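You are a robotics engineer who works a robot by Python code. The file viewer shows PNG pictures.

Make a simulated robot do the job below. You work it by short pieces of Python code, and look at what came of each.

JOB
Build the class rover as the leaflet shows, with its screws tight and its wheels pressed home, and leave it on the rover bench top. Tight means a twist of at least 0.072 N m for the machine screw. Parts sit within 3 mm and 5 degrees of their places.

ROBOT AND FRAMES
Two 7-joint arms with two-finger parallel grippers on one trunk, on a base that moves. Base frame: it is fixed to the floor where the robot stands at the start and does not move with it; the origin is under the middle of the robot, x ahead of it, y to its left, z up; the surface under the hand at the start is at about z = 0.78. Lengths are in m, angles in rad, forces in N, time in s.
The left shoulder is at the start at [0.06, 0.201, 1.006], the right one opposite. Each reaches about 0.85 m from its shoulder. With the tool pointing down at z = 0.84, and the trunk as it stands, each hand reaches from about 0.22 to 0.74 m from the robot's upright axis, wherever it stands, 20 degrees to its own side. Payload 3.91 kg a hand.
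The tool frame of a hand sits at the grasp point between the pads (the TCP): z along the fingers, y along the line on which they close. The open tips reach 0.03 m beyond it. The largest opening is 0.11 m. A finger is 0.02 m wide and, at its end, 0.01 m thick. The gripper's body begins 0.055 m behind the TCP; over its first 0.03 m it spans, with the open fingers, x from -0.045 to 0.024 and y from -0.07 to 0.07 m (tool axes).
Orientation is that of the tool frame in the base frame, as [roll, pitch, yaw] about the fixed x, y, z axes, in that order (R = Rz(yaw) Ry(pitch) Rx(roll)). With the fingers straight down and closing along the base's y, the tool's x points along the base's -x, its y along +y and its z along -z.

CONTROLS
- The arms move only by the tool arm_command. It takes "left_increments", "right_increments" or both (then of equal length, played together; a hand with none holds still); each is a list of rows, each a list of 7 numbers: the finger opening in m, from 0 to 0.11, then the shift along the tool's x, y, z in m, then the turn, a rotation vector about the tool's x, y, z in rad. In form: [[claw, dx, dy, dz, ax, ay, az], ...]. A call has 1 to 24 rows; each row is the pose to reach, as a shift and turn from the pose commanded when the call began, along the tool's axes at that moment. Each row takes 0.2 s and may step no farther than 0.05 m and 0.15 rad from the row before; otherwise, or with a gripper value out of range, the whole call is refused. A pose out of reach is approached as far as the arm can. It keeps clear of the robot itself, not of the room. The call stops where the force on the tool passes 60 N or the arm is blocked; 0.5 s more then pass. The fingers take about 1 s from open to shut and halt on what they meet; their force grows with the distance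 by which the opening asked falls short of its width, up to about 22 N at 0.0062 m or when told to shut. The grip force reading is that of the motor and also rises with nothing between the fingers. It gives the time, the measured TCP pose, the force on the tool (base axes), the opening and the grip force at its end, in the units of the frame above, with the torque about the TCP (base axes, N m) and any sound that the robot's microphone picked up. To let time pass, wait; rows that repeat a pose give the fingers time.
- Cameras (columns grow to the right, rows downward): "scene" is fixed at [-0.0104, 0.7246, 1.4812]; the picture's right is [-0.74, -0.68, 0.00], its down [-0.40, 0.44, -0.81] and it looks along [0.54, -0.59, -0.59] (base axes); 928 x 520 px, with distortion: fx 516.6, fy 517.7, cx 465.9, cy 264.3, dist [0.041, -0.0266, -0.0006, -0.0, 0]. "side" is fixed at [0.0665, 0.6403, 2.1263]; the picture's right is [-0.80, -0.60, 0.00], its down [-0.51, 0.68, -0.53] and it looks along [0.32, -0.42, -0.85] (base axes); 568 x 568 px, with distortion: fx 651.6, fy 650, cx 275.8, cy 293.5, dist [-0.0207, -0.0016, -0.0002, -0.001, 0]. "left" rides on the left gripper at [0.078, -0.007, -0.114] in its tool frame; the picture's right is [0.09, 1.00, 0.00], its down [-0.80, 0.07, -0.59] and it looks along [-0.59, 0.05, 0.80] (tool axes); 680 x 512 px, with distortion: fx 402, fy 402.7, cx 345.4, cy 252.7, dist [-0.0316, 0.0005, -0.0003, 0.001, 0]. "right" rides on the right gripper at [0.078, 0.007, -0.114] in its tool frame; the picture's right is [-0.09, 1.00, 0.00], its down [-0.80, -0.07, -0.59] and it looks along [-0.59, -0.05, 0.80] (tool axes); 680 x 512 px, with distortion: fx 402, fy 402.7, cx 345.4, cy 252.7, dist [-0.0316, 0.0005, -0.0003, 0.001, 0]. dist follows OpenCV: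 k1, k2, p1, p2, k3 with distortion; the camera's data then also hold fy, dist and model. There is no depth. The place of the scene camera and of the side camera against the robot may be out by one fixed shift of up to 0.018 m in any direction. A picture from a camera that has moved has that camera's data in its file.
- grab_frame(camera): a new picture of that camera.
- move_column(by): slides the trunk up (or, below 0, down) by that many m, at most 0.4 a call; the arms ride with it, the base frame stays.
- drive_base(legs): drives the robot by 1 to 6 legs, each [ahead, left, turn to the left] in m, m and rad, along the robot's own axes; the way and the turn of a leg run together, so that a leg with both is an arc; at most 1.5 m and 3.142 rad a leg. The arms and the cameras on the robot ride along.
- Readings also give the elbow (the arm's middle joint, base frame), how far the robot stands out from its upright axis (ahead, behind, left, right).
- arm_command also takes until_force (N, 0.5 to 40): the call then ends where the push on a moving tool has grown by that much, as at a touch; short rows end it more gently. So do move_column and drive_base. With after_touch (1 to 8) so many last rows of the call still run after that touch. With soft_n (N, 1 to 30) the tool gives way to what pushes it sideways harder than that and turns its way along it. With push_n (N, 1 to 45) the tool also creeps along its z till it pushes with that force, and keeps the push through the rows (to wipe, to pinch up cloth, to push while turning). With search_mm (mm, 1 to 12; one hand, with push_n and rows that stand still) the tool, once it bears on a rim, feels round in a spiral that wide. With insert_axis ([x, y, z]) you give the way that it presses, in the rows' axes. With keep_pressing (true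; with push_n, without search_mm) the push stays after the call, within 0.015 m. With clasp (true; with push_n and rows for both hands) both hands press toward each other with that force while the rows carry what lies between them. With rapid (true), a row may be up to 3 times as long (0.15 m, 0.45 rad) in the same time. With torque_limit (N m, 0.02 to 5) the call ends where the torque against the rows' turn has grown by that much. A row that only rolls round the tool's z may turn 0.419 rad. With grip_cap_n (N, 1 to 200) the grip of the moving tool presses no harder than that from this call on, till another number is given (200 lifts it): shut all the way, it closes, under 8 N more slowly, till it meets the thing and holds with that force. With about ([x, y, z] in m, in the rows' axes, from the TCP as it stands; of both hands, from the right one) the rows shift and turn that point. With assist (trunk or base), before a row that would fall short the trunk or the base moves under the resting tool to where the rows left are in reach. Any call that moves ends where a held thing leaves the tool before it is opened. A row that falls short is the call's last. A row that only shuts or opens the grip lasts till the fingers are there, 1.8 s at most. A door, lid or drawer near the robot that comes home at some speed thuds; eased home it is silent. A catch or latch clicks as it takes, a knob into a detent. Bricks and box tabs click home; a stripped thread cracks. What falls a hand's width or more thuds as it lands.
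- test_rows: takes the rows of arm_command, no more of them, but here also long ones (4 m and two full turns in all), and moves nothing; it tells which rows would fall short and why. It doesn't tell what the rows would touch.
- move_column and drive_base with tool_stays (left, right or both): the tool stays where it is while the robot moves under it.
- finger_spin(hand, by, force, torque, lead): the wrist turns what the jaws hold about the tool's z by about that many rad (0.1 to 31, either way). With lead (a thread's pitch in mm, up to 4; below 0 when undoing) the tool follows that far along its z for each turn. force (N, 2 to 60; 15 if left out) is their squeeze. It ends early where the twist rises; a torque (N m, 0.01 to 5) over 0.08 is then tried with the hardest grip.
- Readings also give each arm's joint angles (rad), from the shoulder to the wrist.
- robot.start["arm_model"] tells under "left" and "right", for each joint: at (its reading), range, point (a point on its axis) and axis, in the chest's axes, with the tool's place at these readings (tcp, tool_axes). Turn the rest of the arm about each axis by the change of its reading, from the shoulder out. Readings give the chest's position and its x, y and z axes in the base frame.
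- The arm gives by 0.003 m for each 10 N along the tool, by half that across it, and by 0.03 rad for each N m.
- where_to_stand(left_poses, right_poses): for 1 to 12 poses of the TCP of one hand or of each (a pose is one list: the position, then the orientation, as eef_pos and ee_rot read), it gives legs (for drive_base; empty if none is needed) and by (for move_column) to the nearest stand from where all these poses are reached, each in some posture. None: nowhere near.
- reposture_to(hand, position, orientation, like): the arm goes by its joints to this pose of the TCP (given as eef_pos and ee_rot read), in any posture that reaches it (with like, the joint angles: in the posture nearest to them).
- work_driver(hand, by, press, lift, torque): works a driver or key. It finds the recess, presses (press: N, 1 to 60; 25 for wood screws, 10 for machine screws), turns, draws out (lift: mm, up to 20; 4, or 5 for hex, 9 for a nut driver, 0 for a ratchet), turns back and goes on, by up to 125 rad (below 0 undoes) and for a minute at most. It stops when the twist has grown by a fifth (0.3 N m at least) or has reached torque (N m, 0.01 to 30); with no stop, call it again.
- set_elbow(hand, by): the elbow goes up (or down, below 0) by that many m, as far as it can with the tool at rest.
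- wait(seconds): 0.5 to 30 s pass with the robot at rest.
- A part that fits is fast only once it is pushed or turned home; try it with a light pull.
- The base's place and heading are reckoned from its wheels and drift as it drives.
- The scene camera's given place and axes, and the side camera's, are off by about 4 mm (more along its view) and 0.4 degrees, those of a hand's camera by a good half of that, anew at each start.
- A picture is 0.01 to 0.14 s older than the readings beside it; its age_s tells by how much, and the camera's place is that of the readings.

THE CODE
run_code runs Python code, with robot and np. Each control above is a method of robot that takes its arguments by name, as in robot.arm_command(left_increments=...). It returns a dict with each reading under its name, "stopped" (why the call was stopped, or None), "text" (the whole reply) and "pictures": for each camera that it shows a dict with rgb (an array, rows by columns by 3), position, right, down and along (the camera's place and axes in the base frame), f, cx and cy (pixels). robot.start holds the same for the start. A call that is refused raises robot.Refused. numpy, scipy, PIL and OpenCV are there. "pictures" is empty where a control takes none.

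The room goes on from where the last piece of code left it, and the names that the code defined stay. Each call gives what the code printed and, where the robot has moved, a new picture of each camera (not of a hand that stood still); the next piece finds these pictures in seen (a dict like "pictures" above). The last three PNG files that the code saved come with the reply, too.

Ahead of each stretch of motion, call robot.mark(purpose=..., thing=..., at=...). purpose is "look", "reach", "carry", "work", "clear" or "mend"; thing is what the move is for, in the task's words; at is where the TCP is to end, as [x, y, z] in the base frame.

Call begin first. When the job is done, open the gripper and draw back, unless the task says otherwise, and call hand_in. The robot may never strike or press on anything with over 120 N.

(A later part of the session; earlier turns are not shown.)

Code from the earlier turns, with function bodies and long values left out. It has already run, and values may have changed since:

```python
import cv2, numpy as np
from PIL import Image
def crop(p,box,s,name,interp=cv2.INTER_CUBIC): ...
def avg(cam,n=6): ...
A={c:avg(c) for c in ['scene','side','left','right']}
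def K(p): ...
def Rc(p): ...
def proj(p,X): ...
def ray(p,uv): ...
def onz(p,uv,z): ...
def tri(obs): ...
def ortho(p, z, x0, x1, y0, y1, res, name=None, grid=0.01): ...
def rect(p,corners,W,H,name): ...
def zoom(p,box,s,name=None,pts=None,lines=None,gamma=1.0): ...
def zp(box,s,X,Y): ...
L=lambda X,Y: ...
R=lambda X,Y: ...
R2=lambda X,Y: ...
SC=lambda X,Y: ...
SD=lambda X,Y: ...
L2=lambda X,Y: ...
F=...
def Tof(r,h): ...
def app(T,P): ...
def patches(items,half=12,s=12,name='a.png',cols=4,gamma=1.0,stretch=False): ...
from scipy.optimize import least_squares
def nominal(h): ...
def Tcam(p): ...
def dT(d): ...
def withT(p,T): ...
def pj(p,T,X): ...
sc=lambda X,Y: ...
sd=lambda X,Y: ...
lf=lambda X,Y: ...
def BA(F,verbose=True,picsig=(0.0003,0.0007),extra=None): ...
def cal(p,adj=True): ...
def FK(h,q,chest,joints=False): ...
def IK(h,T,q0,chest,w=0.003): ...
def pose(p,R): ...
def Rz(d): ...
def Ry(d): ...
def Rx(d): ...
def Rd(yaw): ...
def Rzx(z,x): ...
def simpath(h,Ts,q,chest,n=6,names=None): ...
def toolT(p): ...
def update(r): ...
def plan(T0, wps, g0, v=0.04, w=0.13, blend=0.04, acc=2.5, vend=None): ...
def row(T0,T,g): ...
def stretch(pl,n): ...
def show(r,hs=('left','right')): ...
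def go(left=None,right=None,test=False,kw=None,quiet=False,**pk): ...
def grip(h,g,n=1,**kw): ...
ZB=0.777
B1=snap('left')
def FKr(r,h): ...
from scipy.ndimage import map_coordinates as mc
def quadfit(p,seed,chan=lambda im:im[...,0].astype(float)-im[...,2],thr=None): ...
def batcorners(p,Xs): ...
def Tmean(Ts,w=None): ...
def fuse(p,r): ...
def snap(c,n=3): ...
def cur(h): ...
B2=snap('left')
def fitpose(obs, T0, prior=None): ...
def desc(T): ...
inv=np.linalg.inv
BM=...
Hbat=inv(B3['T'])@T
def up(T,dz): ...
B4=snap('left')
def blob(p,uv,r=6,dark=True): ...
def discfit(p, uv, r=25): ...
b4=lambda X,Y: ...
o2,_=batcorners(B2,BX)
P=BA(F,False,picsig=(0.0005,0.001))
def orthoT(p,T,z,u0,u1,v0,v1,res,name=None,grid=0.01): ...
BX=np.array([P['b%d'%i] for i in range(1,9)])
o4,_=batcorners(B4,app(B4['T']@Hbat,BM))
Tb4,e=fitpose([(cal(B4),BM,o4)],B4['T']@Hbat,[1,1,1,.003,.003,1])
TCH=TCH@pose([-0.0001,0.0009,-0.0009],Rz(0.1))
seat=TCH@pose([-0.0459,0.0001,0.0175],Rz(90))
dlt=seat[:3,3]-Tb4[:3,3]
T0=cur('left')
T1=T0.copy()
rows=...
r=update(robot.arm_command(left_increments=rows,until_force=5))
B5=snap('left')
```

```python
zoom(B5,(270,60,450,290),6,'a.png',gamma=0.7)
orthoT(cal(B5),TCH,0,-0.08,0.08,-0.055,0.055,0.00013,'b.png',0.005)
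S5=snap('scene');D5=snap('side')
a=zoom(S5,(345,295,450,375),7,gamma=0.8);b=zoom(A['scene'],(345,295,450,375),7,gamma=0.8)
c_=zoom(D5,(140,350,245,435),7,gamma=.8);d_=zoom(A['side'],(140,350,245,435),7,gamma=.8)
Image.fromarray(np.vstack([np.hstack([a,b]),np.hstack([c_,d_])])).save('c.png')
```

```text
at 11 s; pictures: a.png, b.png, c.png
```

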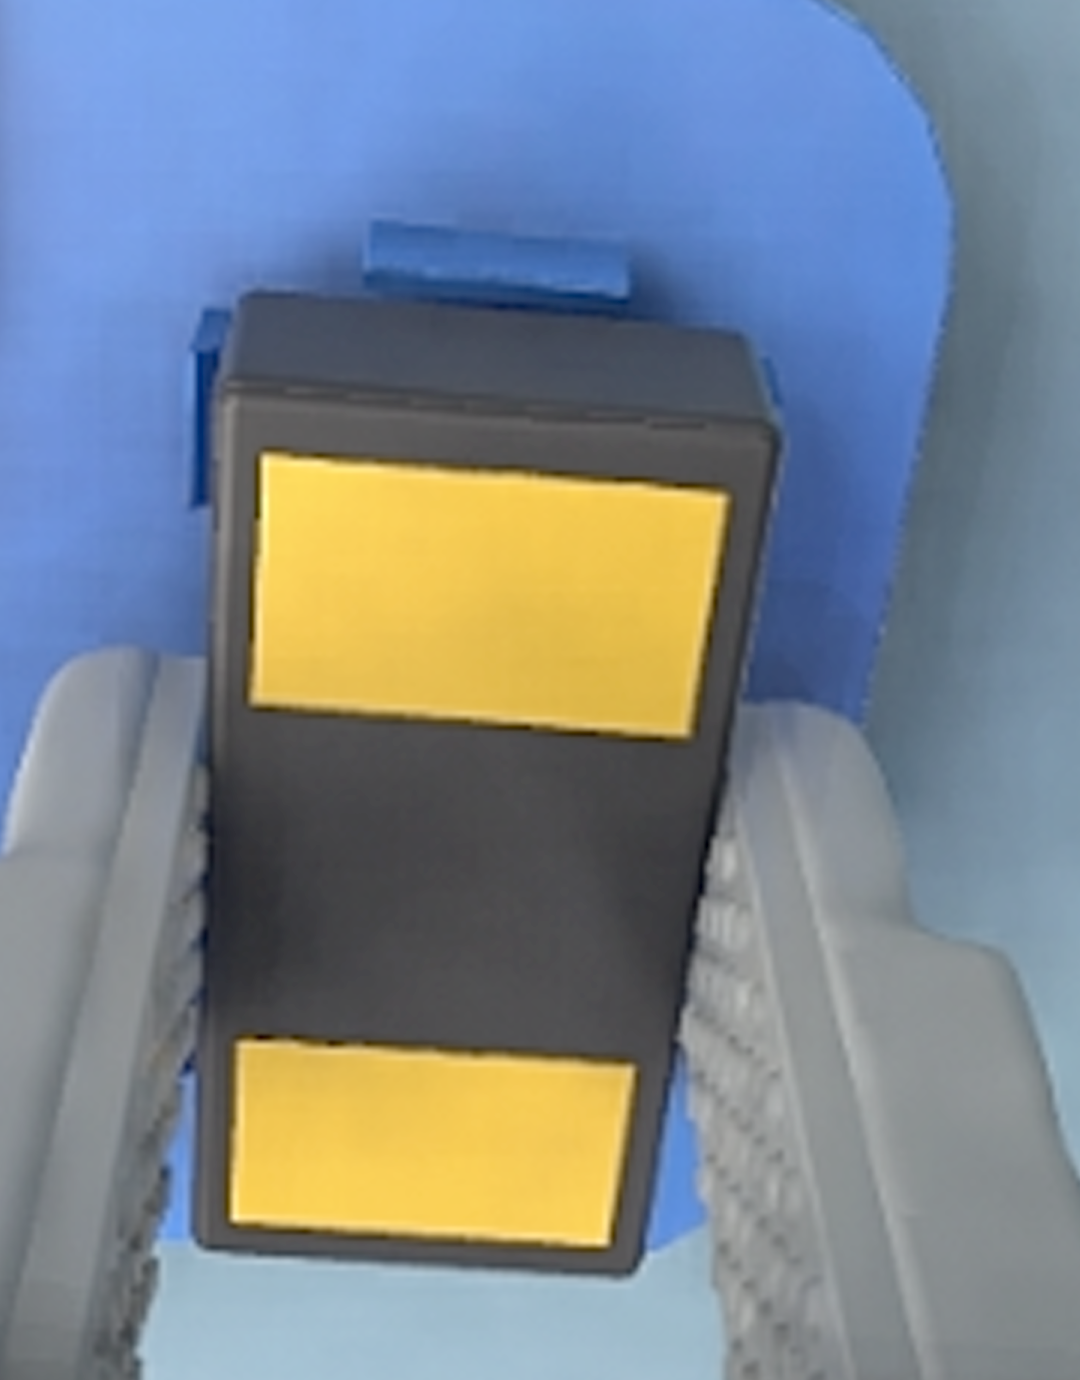

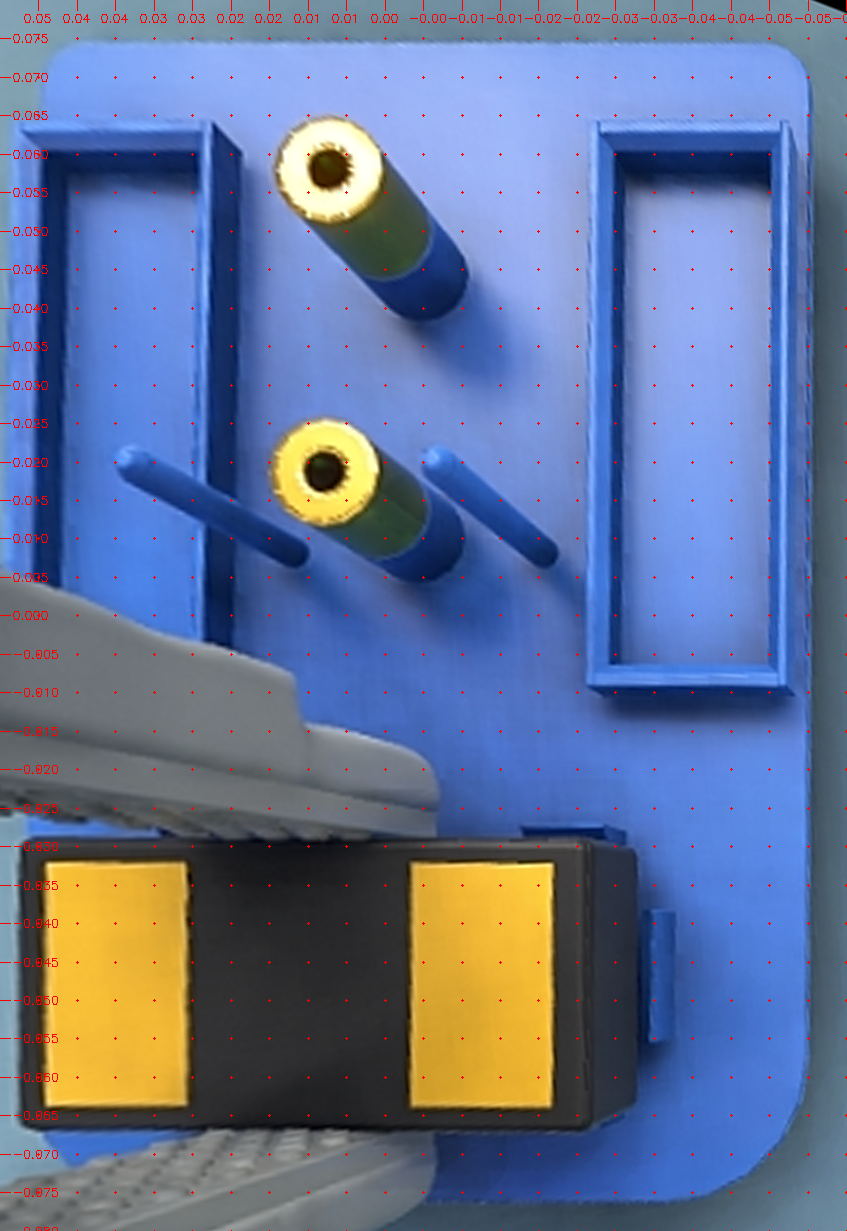

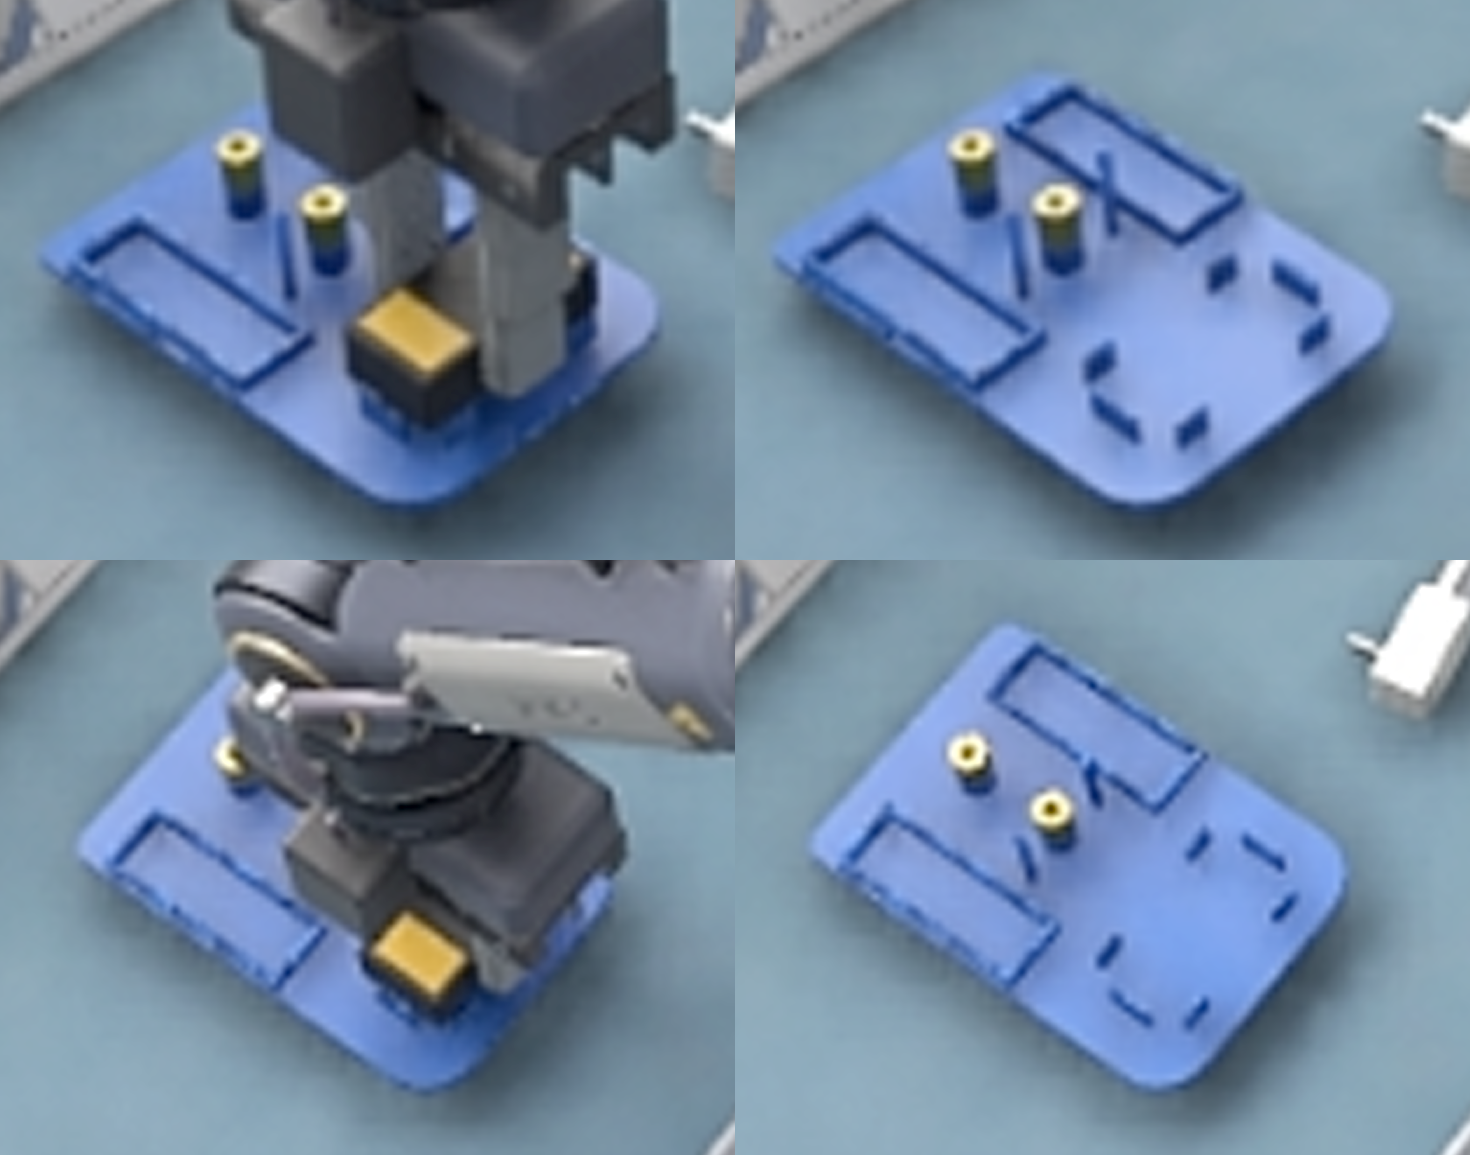

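```python
def circ(c,r,n=40,ax='z'):
    t=np.linspace(0,2*np.pi,n+1);a,b=r*np.cos(t),r*np.sin(t);z=0*t
    return np.array(c)+{'z':np.c_[a,b,z],'y':np.c_[a,z,b],'x':np.c_[z,a,b]}[ax]
def seg(a,b,n=12): return np.linspace(a,b,n)
def edgefind(p,PL,rng=2.5,minstr=8,chan=None,sign=0):
    uv=pj(p,Tcam(p),PL);tg=np.gradient(uv,axis=0);tg/=np.linalg.norm(tg,axis=1)[:,None];nn=np.c_[tg[:,1],-tg[:,0]]
    im=p['rgb'].astype(float); im=im if chan is None else (im@np.array(chan,float))[...,None]
    k=np.arange(-rng-1,rng+1.01,0.1);out=[]
    for i,(o,n_,t_) in enumerate(zip(uv,nn,tg)):
        if not(4<o[0]<im.shape[1]-5 and 4<o[1]<im.shape[0]-5): continue
        pr=np.mean([[mc(im[...,c],[o[1]+k*n_[1]+s*t_[1],o[0]+k*n_[0]+s*t_[0]],order=1) for c in range(im.shape[2])] for s in(-.7,0,.7)],0)
        d=pr[:,20:]-pr[:,:-20]; d2=pr[:,15:-5]-pr[:,5:-15]; d=(d+d2)/2
        g=np.linalg.norm(d,axis=0) if not sign else sign*d[0]
        j=np.argmax(g)
        if g[j]<minstr or j in(0,len(g)-1): continue
        out.append((i,o+k[10+j]*n_,n_))
    return out
def edgefit(views,model,x0,sig,iters=(3,2,1.5),verbose=True,minstr=8,w=0.4):
    # views: calibrated pictures; model(x,vi)-> list of world polylines (or (polyline,chan,sign))
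    x=np.array(x0,float);x0=np.array(x0,float);sig=np.array(sig,float)
    un=lambda m:m if isinstance(m,tuple) else (m,None,0)
    for rng in iters:
        ob=[]
        for vi,p in enumerate(views):
            for li,m in enumerate(model(x,vi)):
                PL,ch_,sg=un(m);e=edgefind(p,PL,rng,minstr,ch_,sg)
                if e: ob.append((vi,li,np.array([a for a,_,_ in e]),np.array([b for _,b,_ in e]),np.array([c for _,_,c in e])))
        TC=[Tcam(p) for p in views]
        def f(x,det=False):
            M=[model(x,vi) for vi in range(len(views))]
            e=[((pj(views[vi],TC[vi],un(M[vi][li])[0][ix])-uv)*nn).sum(1) for vi,li,ix,uv,nn in ob]
            if det: return e
            return np.r_[np.concatenate(e)/w,(x-x0)/sig]
        s=least_squares(f,x,x_scale=sig,loss='soft_l1');x=s.x
    if verbose:
        print('res',[(o_[0],o_[1],len(e),round(float(np.mean(e)),2),round(float(np.std(e)),2)) for o_,e in zip(ob,f(x,True))])
        print('sd',np.round(np.sqrt(np.diag(np.linalg.pinv(s.jac.T@s.jac)))*1000,2))
    return x
# chassis: pose(6) , dims
def chmodel(T,d,which):
    L,W,uF,uR,hs,rs=d
    M={'rear':seg([L,-.04,0],[L,.04,0],20),'frontR':seg([-L,-.03,0],[-L,-.012,0],8),'sideRb':seg([-.05,-W,-.003],[.06,-W,-.003],25),'sideR':seg([-.05,-W,0],[.06,-W,0],25),
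       'sideL':seg([.064,W,0],[.069,W,0],3),'soF':circ([uF,0,hs],rs),'soR':circ([uR,0,hs],rs)}
    return [app(T,M[k]) for k in which]
d0=[.075,.05,.011,.045,.022,.006]
for p in [B4,B5]:
    pc=cal(p,False)
    Ls=chmodel(TCH,d0,['rear','frontR','sideR','sideRb','soF','soR'])
    for s in(1,-1):
        Ls.append(app(TCH,[[.008,s*.016,0],[.008,s*.016,.03]]))
        Ls.append(app(TCH,[[-.0088,s*.0238,.005],[.0608,s*.0238,.005],[.0608,s*.0482,.005],[-.0088,s*.0482,.005],[-.0088,s*.0238,.005]]))
    zoom(pc,(10,10,450,280),3,'a.png' if p is B4 else 'b.png',lines=Ls)
```

```text
at 11 s; pictures: a.png, b.png
```

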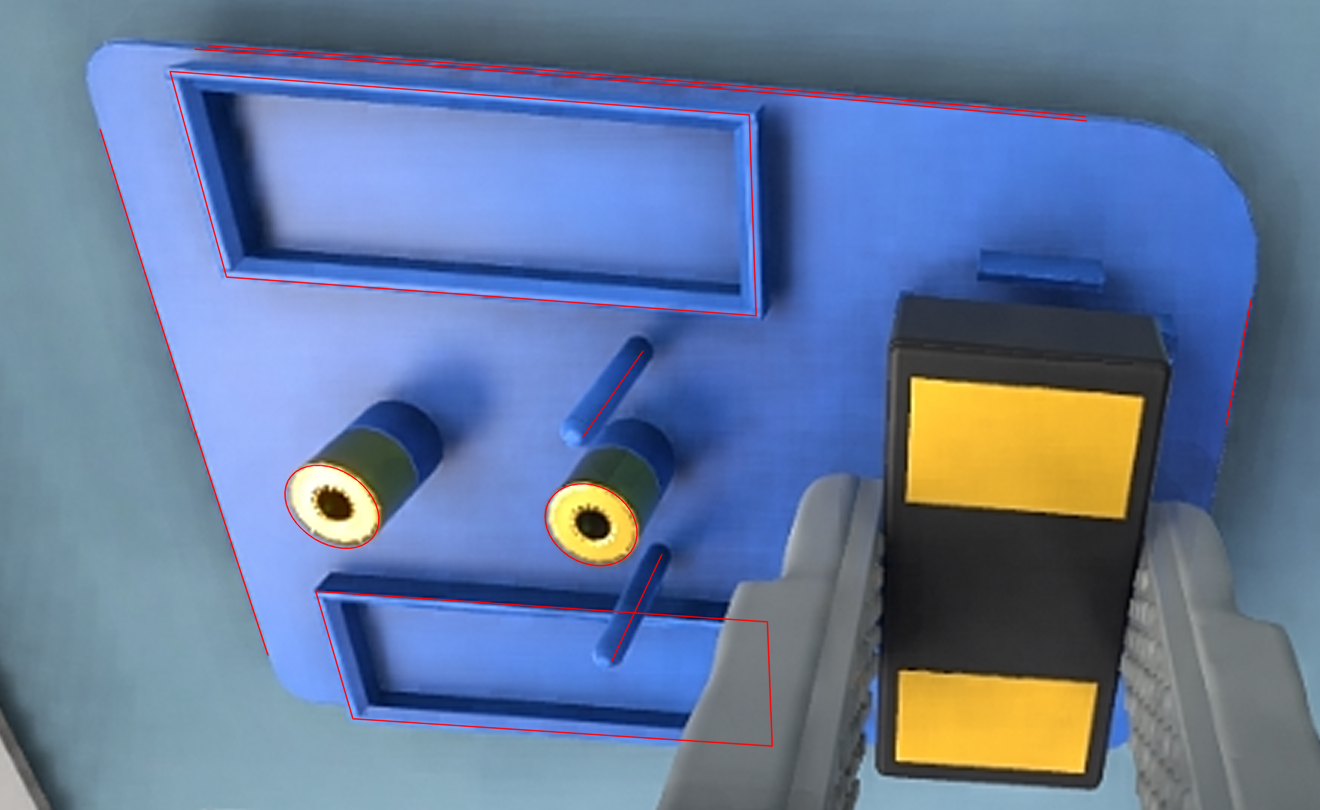

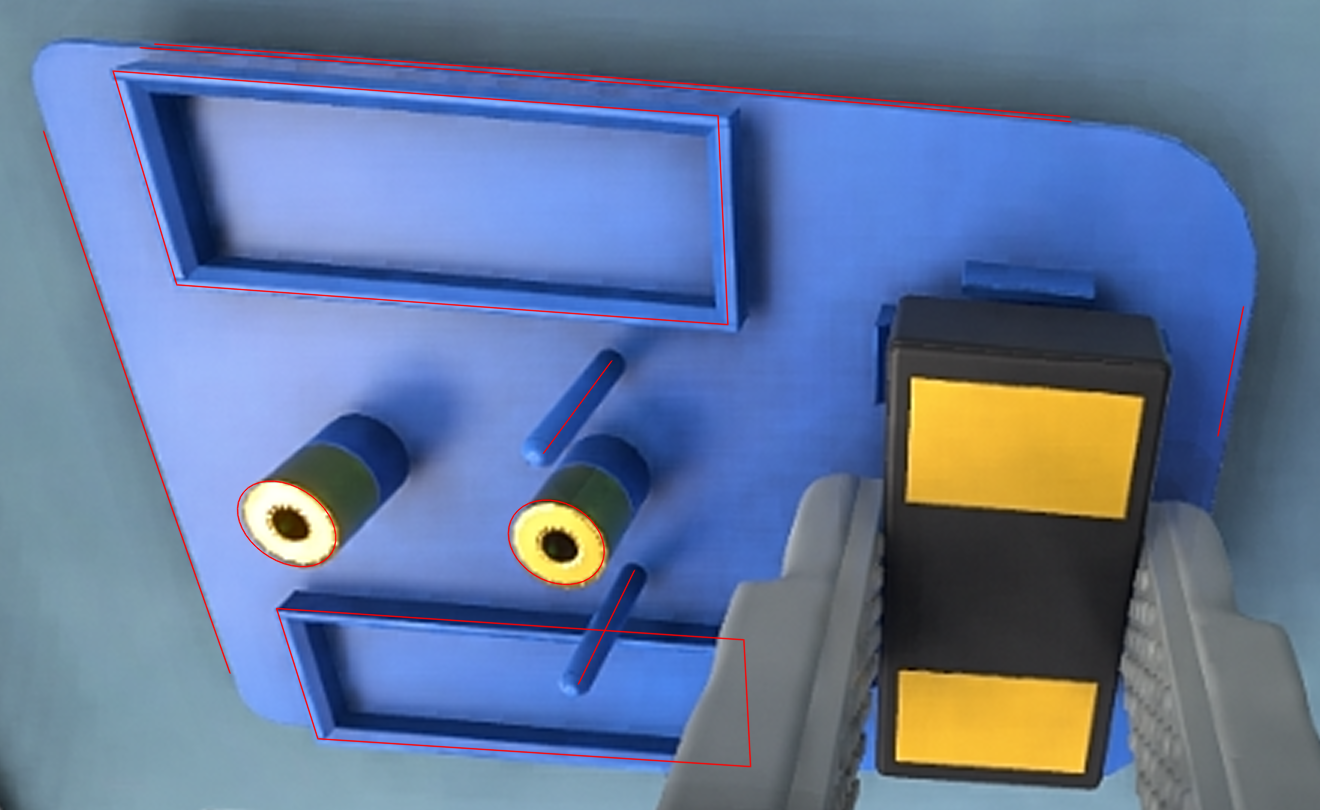

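```python
def chmodel(T,d,which):
    L,W,uF,uR,hs,rs,pu0,pu1,pv0,pv1,hw=d
    M={'rear':seg([L,-.04,0],[L,.04,0],20),'frontR':seg([-L,-.03,0],[-L,-.012,0],8),'front':seg([-L,-.03,-.0015],[-L,.03,-.0015],20),'sideRb':seg([-.05,-W,-.003],[.06,-W,-.003],25),'sideR':seg([-.05,-W,0],[.06,-W,0],25),
       'sideL':seg([-.05,W,0],[-.015,W,0],8),'pLo':seg([.02,pv1,hw],[.055,pv1,hw],12),'pLi':seg([.025,pv0,hw],[.055,pv0,hw],12),'pLib':seg([.025,pv0,0],[.055,pv0,0],12),'pRi':seg([0,-pv0,hw],[.055,-pv0,hw],12),
       'pRfb':seg([pu0,-.044,0],[pu0,-.028,0],8),'pRr':seg([pu1,-.044,hw],[pu1,-.028,hw],8),'soF':circ([uF,0,hs],rs),'soR':circ([uR,0,hs],rs)}
    return [app(T,M[k]) for k in which]
d0=[.075,.05,.011,.045,.022,.0058,-.0092,.0608,.0238,.0482,.005]
W1=['rear','frontR','sideRb','pLo','pLib','pRfb','soF','soR']
VW=[cal(B4,False),cal(B5,False),cal(A['left'],False)]
def mdl(x,vi): return chmodel(TCH@dT(x[6*vi:6*vi+6]),x[18:],W1 if vi<2 else ['front','sideR','sideL','soF','soR','pRfb'])
x=edgefit(VW,mdl,np.r_[np.zeros(18),d0],np.r_[([.002]*3+[.0015,.0015,.01])*3,.00005,.00005,.001,.001,.001,.0005,.001,.001,.001,.001,.0007],iters=(4,2,1.5))
print(np.round(x*1000,2))
CD=x[18:]
for p,vi in((B4,0),(B5,1)):
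    Tc=TCH@dT(x[6*vi:6*vi+6])
    oo,_=batcorners(p,app(p['T']@Hbat,BM))
    for sc_ in (1,):
        Tb_,e=fitpose([(cal(p,False),BM*sc_,oo)],p['T']@Hbat,[1,1,1,.003,.003,1]);print(desc(Tc),'| battery',desc(inv(Tc)@Tb_),' cam',app(inv(Tc),cal(p,False)['position']))
Tc5=Tc
orthoT(cal(B5,False),Tc5,0.009,-0.075,-0.02,-0.045,0.0,0.00005,'a.png',0.005)
orthoT(cal(A['left'],False),TCH@dT(x[12:18]),0.0,-0.075,-0.015,-0.05,0.05,0.00008,'b.png',0.005);
```

```text
res [(0, 0, 20, -0.03, 0.2), (0, 1, 8, 0.03, 0.26), (0, 2, 24, -0.08, 0.39), (0, 3, 12, 0.04, 0.13), (0, 4, 12, -0.0, 0.16), (0, 5, 8, -0.2, 0.14), (0, 6, 41, 0.3, 0.39), (0, 7, 40, -0.25, 0.35), (1, 0, 20, -0.01, 0.12), (1, 1, 8, -0.07, 0.22), (1, 2, 25, -0.12, 0.55), (1, 3, 12, -0.05, 0.2), (1, 4, 12, -0.01, 0.2), (1, 5, 8, 0.15, 0.1), (1, 6, 41, 0.22, 0.42), (1, 7, 41, -0.18, 0.38), (2, 0, 20, 0.08, 0.57), (2, 1, 18, 0.17, 0.66), (2, 2, 8, -0.31, 0.44), (2, 3, 22, -0.07, 0.75), (2, 4, 30, -0.21, 0.8), (2, 5, 8, 0.12, 0.21)]
sd [0.07 0.08 0.18 1.83 2.18 0.96 0.07 0.08 0.18 1.66 2.28 1.   0.22 0.28
 0.65 2.01 1.5  2.93 0.06 0.07 0.13 0.12 0.16 0.02 0.1  1.   0.12 0.62
 0.77]
[-0.03 -0.21  0.09 -2.07  2.05 -2.74 -0.56 -0.03  1.04 -1.6  11.61 -4.21
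  1.61  2.82 -4.51  1.09 -0.13 28.24 74.97 50.04 10.9  44.8  21.39  5.65
 -8.6  60.8  23.8  46.15  4.7 ]
[552.86 288.59 793.79] [-0.12  0.12  1.24] | battery [-44.11  -0.9   34.39] [-0.22 -0.24 90.  ]  cam [-0.0372 -0.0777  0.1651]
[552.32 288.76 794.74] [-0.09  0.67  1.16] | battery [-46.19  -0.24  26.09] [-0.71 -0.24 90.12]  cam [-0.0403 -0.077   0.1568]
at 11 s; pictures: a.png, b.png
```

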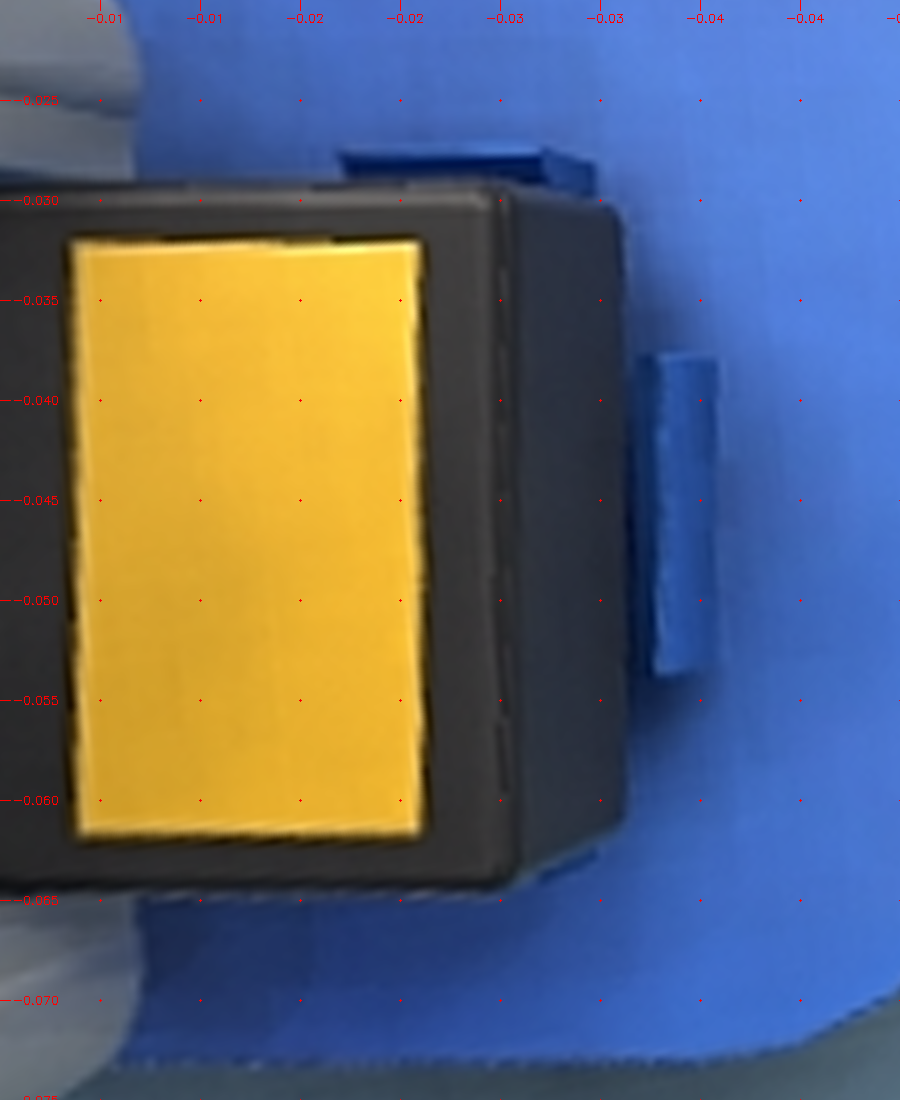

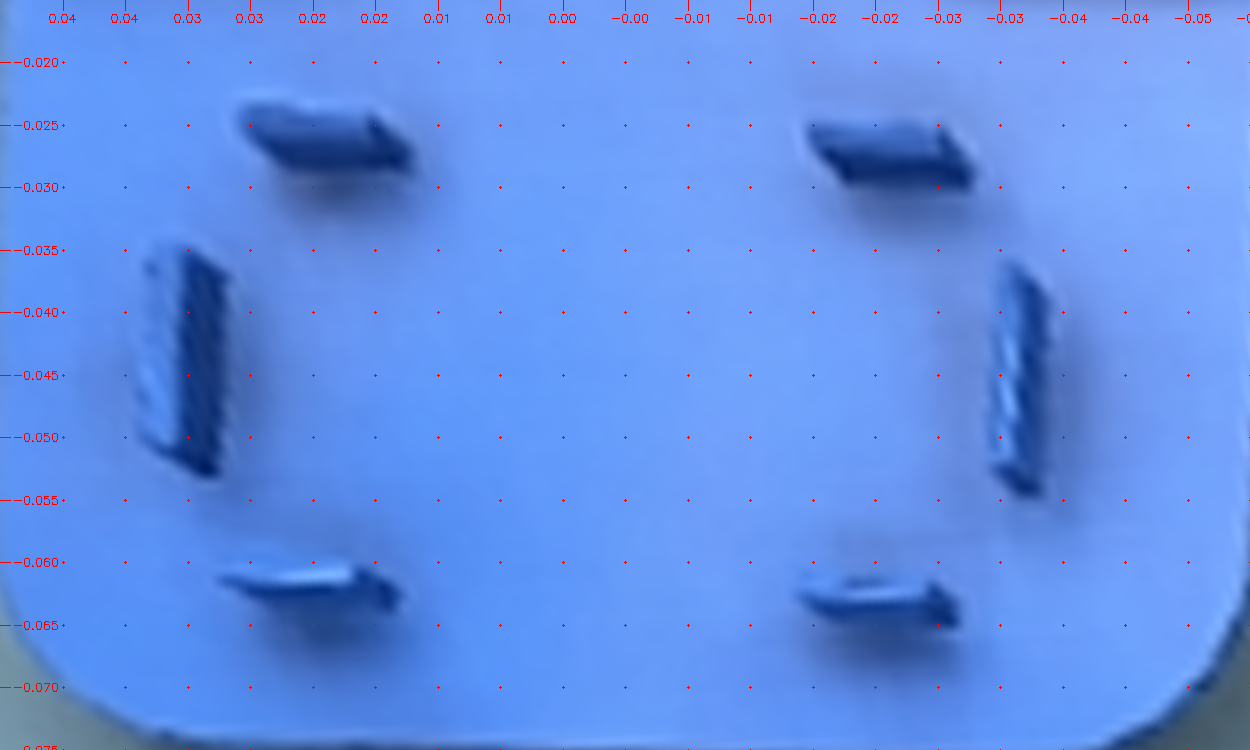

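```python
T0=cur('left')
T1=T0.copy();T1[:2,3]+=[0.0004,0.00025]
robot.mark(purpose='work',thing='battery',at=up(T1,-0.009)[:3,3].tolist())
rows=[row(T0,up(T1,-z),0) for z in np.arange(0.001,0.0125,0.0015)]
r=update(robot.arm_command(left_increments=rows,until_force=16));show(r,['left'])
B6=snap('left');print(desc(B6['T']),desc(T0))
def fitch(p,T0,which=W1,tilt=.0015,verbose=False,iters=(5,2.5,1.5),ps=.002):
    x=edgefit([cal(p,False)],lambda x,vi:chmodel(T0@dT(x),CD,which),np.zeros(6),[ps]*3+[tilt,tilt,.01],iters=iters,verbose=verbose);return T0@dT(x)
Tc=fitch(B6,TCH,verbose=True)
oo,_=batcorners(B6,app(B6['T']@Hbat,BM));Tb_,e=fitpose([(cal(B6,False),BM,oo)],B6['T']@Hbat,[1,1,1,.01,.01,1]);print(desc(Tc),'| battery',desc(inv(Tc)@Tb_),'in tool',desc(inv(B6['T'])@Tb_))
```

```text
t 13.2 stopped: None
  left [0.5076, 0.2886, 0.8332] [3.14, 0.003, -1.553] F [-1.4, -0.5, 7.1] M [0.0, 0.01, 0.05] w 0.0311 22.5 q [-0.11, 0.72, -0.39, 1.59, -0.13, 0.81, 1.49]
   > left joints allow a turn about the tool's z of: [5.061, -2.269]
   > heard: snap
[506.93 288.16 832.8 ] [179.92   0.16 -88.91] [506.49 288.44 839.32] [179.71   0.2  -88.91]
res [(0, 0, 20, -0.01, 0.14), (0, 1, 8, -0.04, 0.19), (0, 2, 25, -0.06, 0.41), (0, 3, 12, 0.01, 0.23), (0, 4, 12, 0.0, 0.14), (0, 5, 8, 0.08, 0.14), (0, 6, 39, 0.24, 0.42), (0, 7, 40, -0.2, 0.35)]
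sd [0.03 0.03 0.06 1.09 0.9  0.67]
[552.5  288.43 794.15] [-0.11  0.18  1.18] | battery [-45.64  -0.16  20.52] [-0.58 -0.29 90.06] in tool [ 0.85 -0.02 17.99] [179.52   0.02 179.85]
at 13 s; pictures: scene, left, side
```

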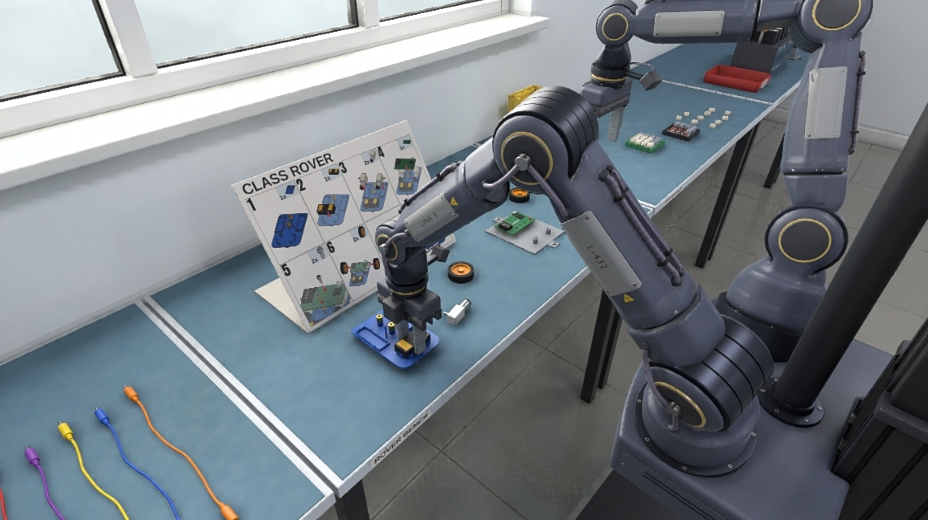

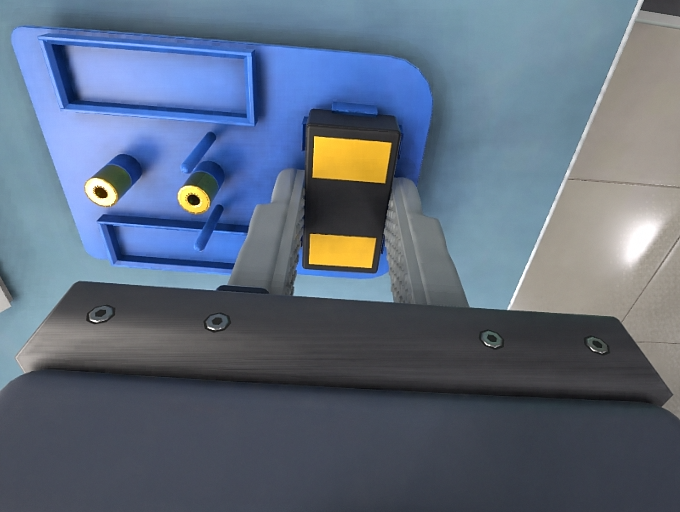

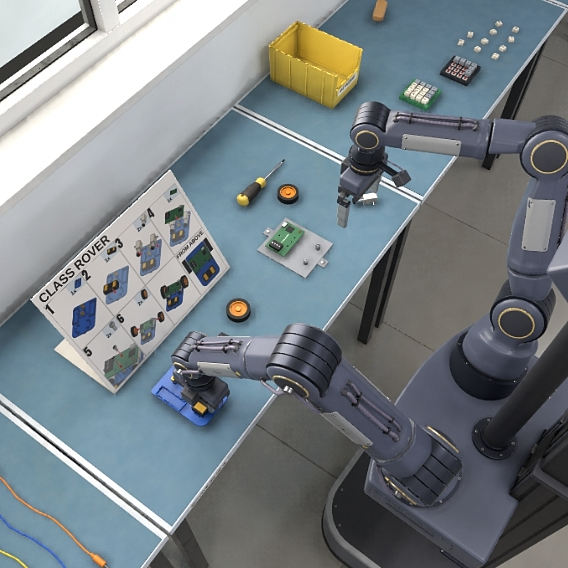

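```python
T0=cur('left')
rows=[row(T0,up(T0,-z),0) for z in np.arange(0.001,0.0065,0.001)]
r=update(robot.arm_command(left_increments=rows,until_force=12));show(r,['left'])
B7=snap('left');print(desc(B7['T']),desc(T0))
Tc=fitch(B7,Tc)
oo,_=batcorners(B7,app(B7['T']@Hbat,BM));Tb_,e=fitpose([(cal(B7,False),BM,oo)],B7['T']@Hbat,[1,1,1,.01,.01,1]);print(desc(Tc),'| battery',desc(inv(Tc)@Tb_),'in tool',desc(inv(B7['T'])@Tb_))
zoom(B7,(270,60,450,290),5,'a.png',gamma=0.7)
```

```text
t 15.2 stopped: stopped in row 6 (left hand): the force on the tool changed by as much as was asked; the commanded pose now lies on the row's line, as far along as the tool got
  left [0.5083, 0.2894, 0.8315] [3.138, 0.003, -1.553] F [1.1, 0.5, -0.1] M [-0.02, 0.02, -0.01] w 0.0311 22.3 q [-0.11, 0.72, -0.4, 1.59, -0.13, 0.81, 1.49]
   > left joints allow a turn about the tool's z of: [5.061, -2.269]
   > stopped in row 6 (left hand): the force on the tool changed by as much as was asked; the commanded pose now lies on the row's line, as far along as the tool got
[507.92 288.55 831.88] [179.83   0.17 -88.95] [506.93 288.16 832.8 ] [179.92   0.16 -88.91]
[553.36 288.77 794.89] [-0.1   0.05  1.1 ] | battery [-45.4   -0.18  19.19] [ 0.07 -0.2  90.05] in tool [ 0.86 -0.1  17.75] [179.95  -0.08 179.91]
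at 15 s; pictures: scene, side, a.png
```

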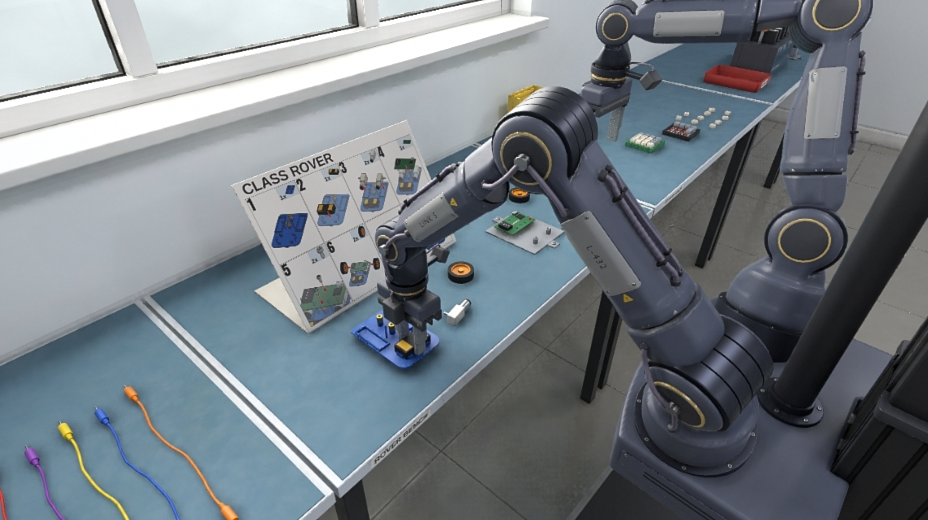

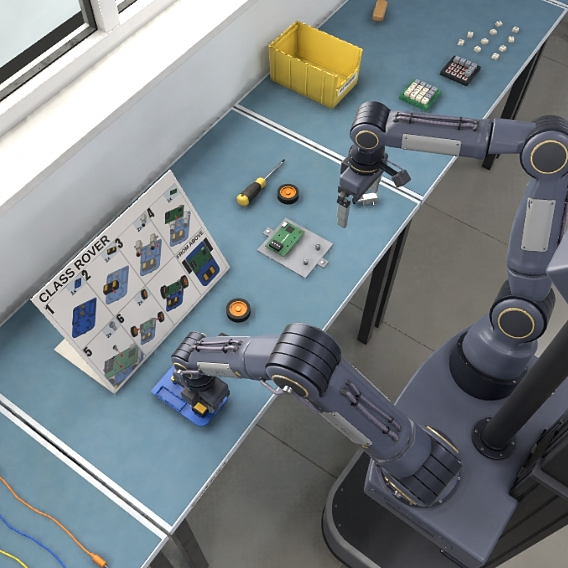

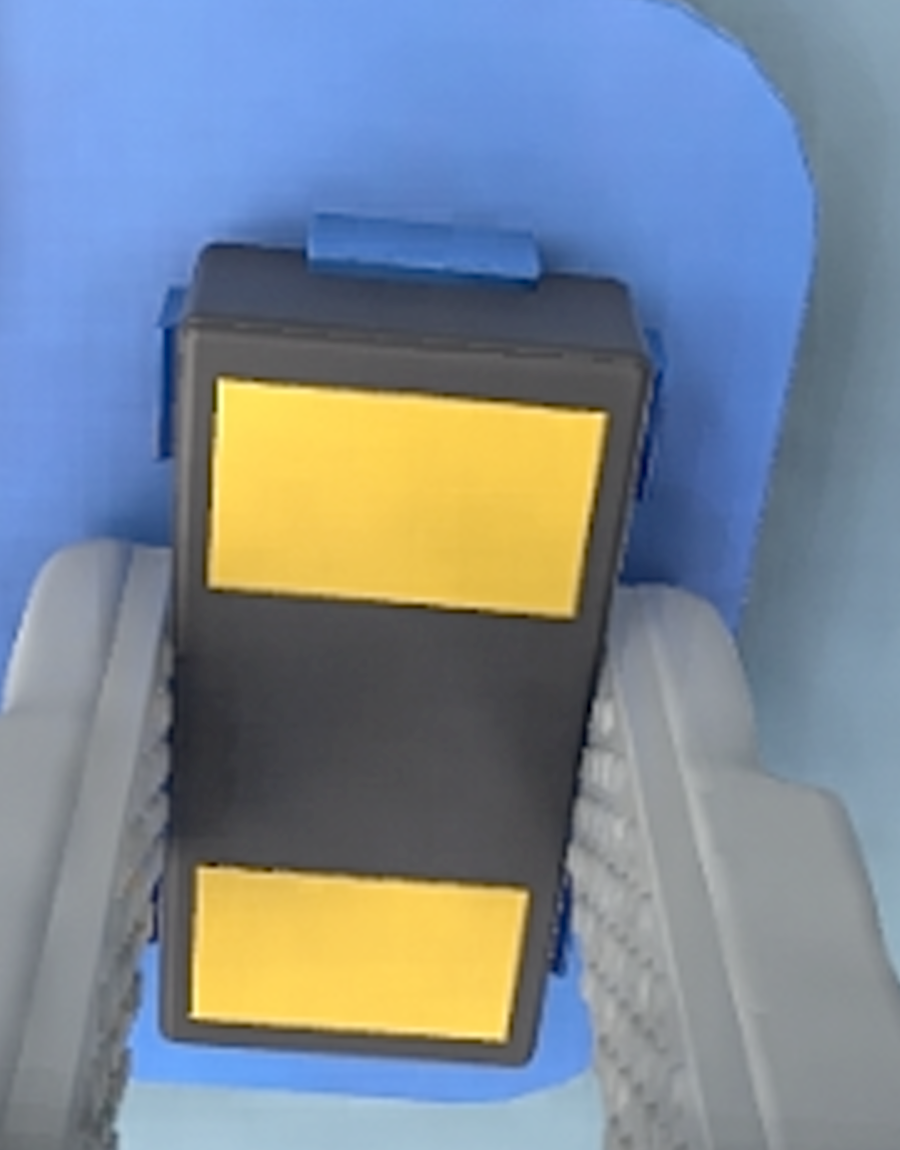

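```python
def boxlines(T,lo,hi):
    c=lambda i,j,k:[(lo,hi)[i][0],(lo,hi)[j][1],(lo,hi)[k][2]]
    L=[[c(0,0,k),c(1,0,k),c(1,1,k),c(0,1,k),c(0,0,k)] for k in(0,1)]+[[c(i,j,0),c(i,j,1)] for i in(0,1) for j in(0,1)]
    return [app(T,l) for l in L]
ims=[]
for p,box,s in[(A['left'],(150,22,250,102),6),(A['right'],(520,55,620,135),6),(A['scene'],(484,266,534,306),12),(B1,(302,70,402,150),6)]:
    pc=cal(p);d=(BX[4:]-BX[:4]).mean(0);Tb=pose(BX.mean(0),Rz(np.degrees(np.arctan2(d[1],d[0]))))
    ims.append(zoom(pc,box,s,lines=boxlines(Tb,[-.031,-.016,-.0185],[.031,.016,-.0002]),gamma=0.7))
Image.fromarray(np.vstack([np.hstack(ims[:2]),np.hstack(ims[2:])])).save('a.png')
# bench level from mat texture
def hp(im):
    g=im.astype(float).mean(2);return cv2.GaussianBlur(g,(0,0),1.5)-cv2.GaussianBlur(g,(0,0),10)
for pa,pb,bx in[(A['left'],B1,(0.53,0.58,-0.05,0.0)),(A['left'],A['right'],(0.53,0.58,-0.09,-0.01)),(A['left'],A['scene'],(0.55,0.66,0.11,0.2))]:
    print([(round(z,4),round(np.corrcoef(hp(ortho(cal(pa),z,*bx,0.0005,None,0))[10:-10,10:-10].ravel(),hp(ortho(cal(pb),z,*bx,0.0005,None,0))[10:-10,10:-10].ravel())[0,1],3)) for z in np.arange(0.772,0.7825,0.001)])
```

```text
[(np.float64(0.772), np.float64(0.422)), (np.float64(0.773), np.float64(0.479)), (np.float64(0.774), np.float64(0.534)), (np.float64(0.775), np.float64(0.589)), (np.float64(0.776), np.float64(0.627)), (np.float64(0.777), np.float64(0.643)), (np.float64(0.778), np.float64(0.625)), (np.float64(0.779), np.float64(0.58)), (np.float64(0.78), np.float64(0.521)), (np.float64(0.781), np.float64(0.45)), (np.float64(0.782), np.float64(0.389))]
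[(np.float64(0.772), np.float64(0.04)), (np.float64(0.773), np.float64(0.048)), (np.float64(0.774), np.float64(0.051)), (np.float64(0.775), np.float64(0.054)), (np.float64(0.776), np.float64(0.047)), (np.float64(0.777), np.float64(0.031)), (np.float64(0.778), np.float64(0.008)), (np.float64(0.779), np.float64(-0.018)), (np.float64(0.78), np.float64(-0.032)), (np.float64(0.781), np.float64(-0.039)), (np.float64(0.782), np.float64(-0.03))]
[(np.float64(0.772), np.float64(0.237)), (np.float64(0.773), np.float64(0.37)), (np.float64(0.774), np.float64(0.485)), (np.float64(0.775), np.float64(0.571)), (np.float64(0.776), np.float64(0.623)), (np.float64(0.777), np.float64(0.638)), (np.float64(0.778), np.float64(0.62)), (np.float64(0.779), np.float64(0.57)), (np.float64(0.78), np.float64(0.494)), (np.float64(0.781), np.float64(0.403)), (np.float64(0.782), np.float64(0.307))]
at 15 s; pictures: a.png
```

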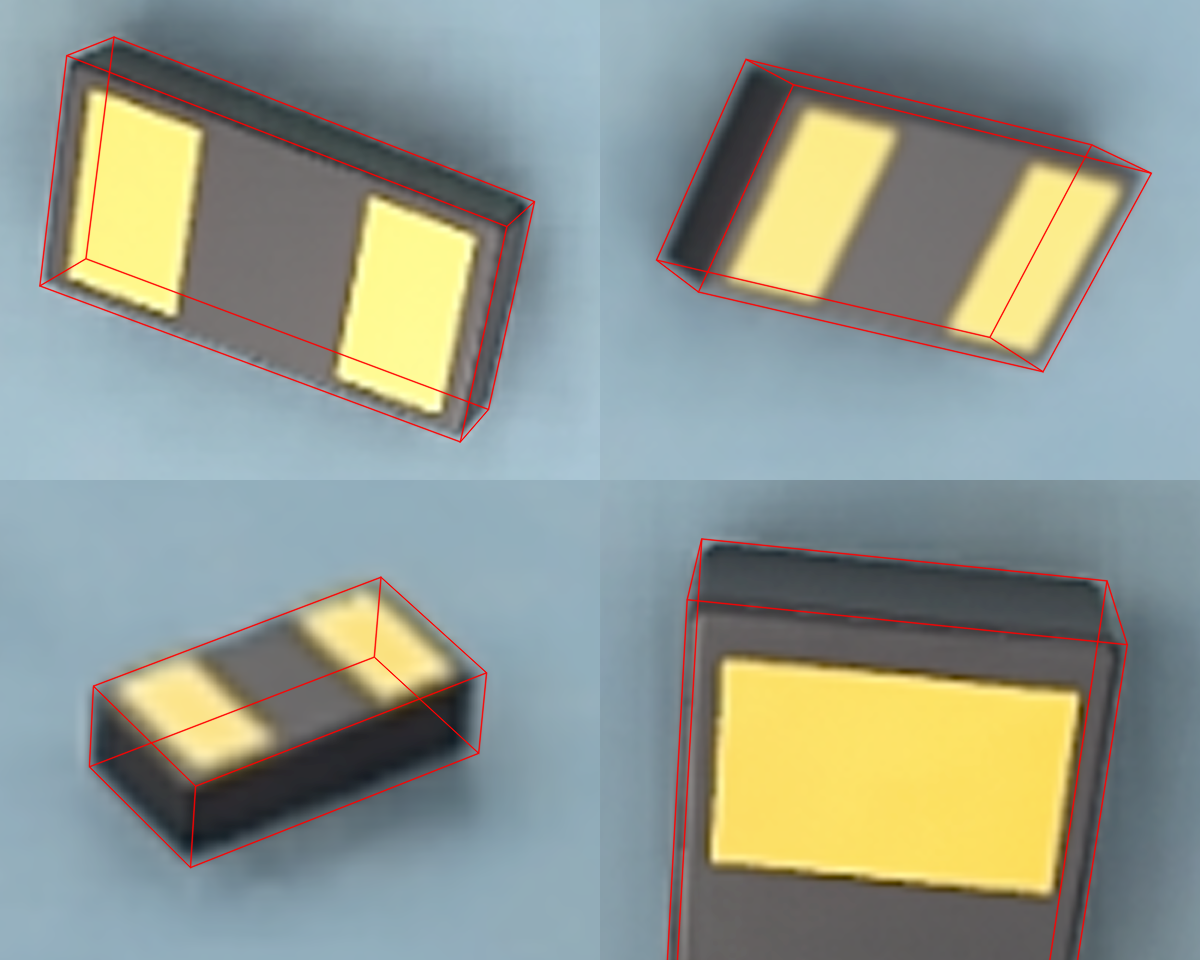

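```python
TCH=Tmean([TCH@dT(x[0:6]),Tc5,Tc]);TCH=pose([TCH[0,3],TCH[1,3],0.7945],Rz(1.17));print(desc(TCH))
def cylsil(T,a,b,r,cam,n=10):
    a=app(T,a);b=app(T,b);d=(b-a)/np.linalg.norm(b-a);v=cam-(a+b)/2;v-=d*(v@d);D=np.linalg.norm(v);v/=D;s=np.cross(d,v)
    c=r/D;sn=np.sqrt(1-c*c)
    return [seg(a+r*(c*v+k*sn*s),b+r*(c*v+k*sn*s),n) for k in(1,-1)]
MD=dict(gl=.037,gw=.019,gh=.022,L=.065,rc=.0085,su=.011,sl=.0245,rs=.0027,sh=.011)
def motorlines(T,cam,m=MD):
    L=boxlines(T,[0,-m['gw']/2,0],[m['gl'],m['gw']/2,m['gh']])
    L+=cylsil(T,[m['gl'],0,m['sh']],[m['L'],0,m['sh']],m['rc'],cam)+[app(T,circ([m['L'],0,m['sh']],m['rc'],ax='x'))]
    L+=cylsil(T,[m['su'],m['gw']/2,m['sh']],[m['su'],m['sl'],m['sh']],m['rs'],cam)+[app(T,circ([m['su'],m['sl'],m['sh']],m['rs'],ax='y'))]
    return L
pa=cal(A['left']);q=onz(pa,[(295+1012/12,65+262/12),(295+1027/12,65+520/12),(295+537/12,65+578/12),(295+512/12,65+325/12)],0.799);print(q)
d=(q[2]+q[3]-q[0]-q[1]);TMA=pose([*((q[0]+q[1])/2)[:2],ZB],Rz(np.degrees(np.arctan2(d[1],d[0]))));print(desc(TMA),np.linalg.norm(d)/2,np.linalg.norm(q[0]-q[1]))
pb=cal(A['right']);q=onz(pb,[(100+245/12,135+283/12),(100+172/12,135+445/12),(100+570/12,135+670/12),(100+643/12,135+515/12)],0.799)
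d=(q[2]+q[3]-q[0]-q[1]);TMB=pose([*((q[0]+q[1])/2)[:2],ZB],Rz(np.degrees(np.arctan2(d[1],d[0]))));print(desc(TMB),np.linalg.norm(d)/2,np.linalg.norm(q[0]-q[1]))
S7=snap('scene');D7=snap('side')
ims=[]
for p,T,box,s in[(A['left'],TMA,(298,65,398,135),7),(A['right'],TMB,(95,138,195,208),7),(A['scene'],TMA,(432,294,482,329),14),(A['side'],TMA,(215,342,265,377),14)]:
    pc=cal(p);ims.append(zoom(pc,box,s,lines=motorlines(T,pc['position'])))
Image.fromarray(np.vstack([np.hstack(ims[:2]),np.hstack(ims[2:])])).save('a.png')
```

```text
[552.84 288.71 794.5 ] [0.   0.   1.17]
[[0.5022 0.1835 0.799 ]
 [0.5205 0.1872 0.799 ]
 [0.5282 0.1509 0.799 ]
 [0.5099 0.1475 0.799 ]]
[511.35 185.34 777.  ] [  0.     0.   -78.02] 0.03696776135748622 0.01872177118481973
[ 530.49 -439.45  777.  ] [ 0.   0.  47.8] 0.03680868817174409 0.019087072743098312
at 15 s; pictures: a.png
```

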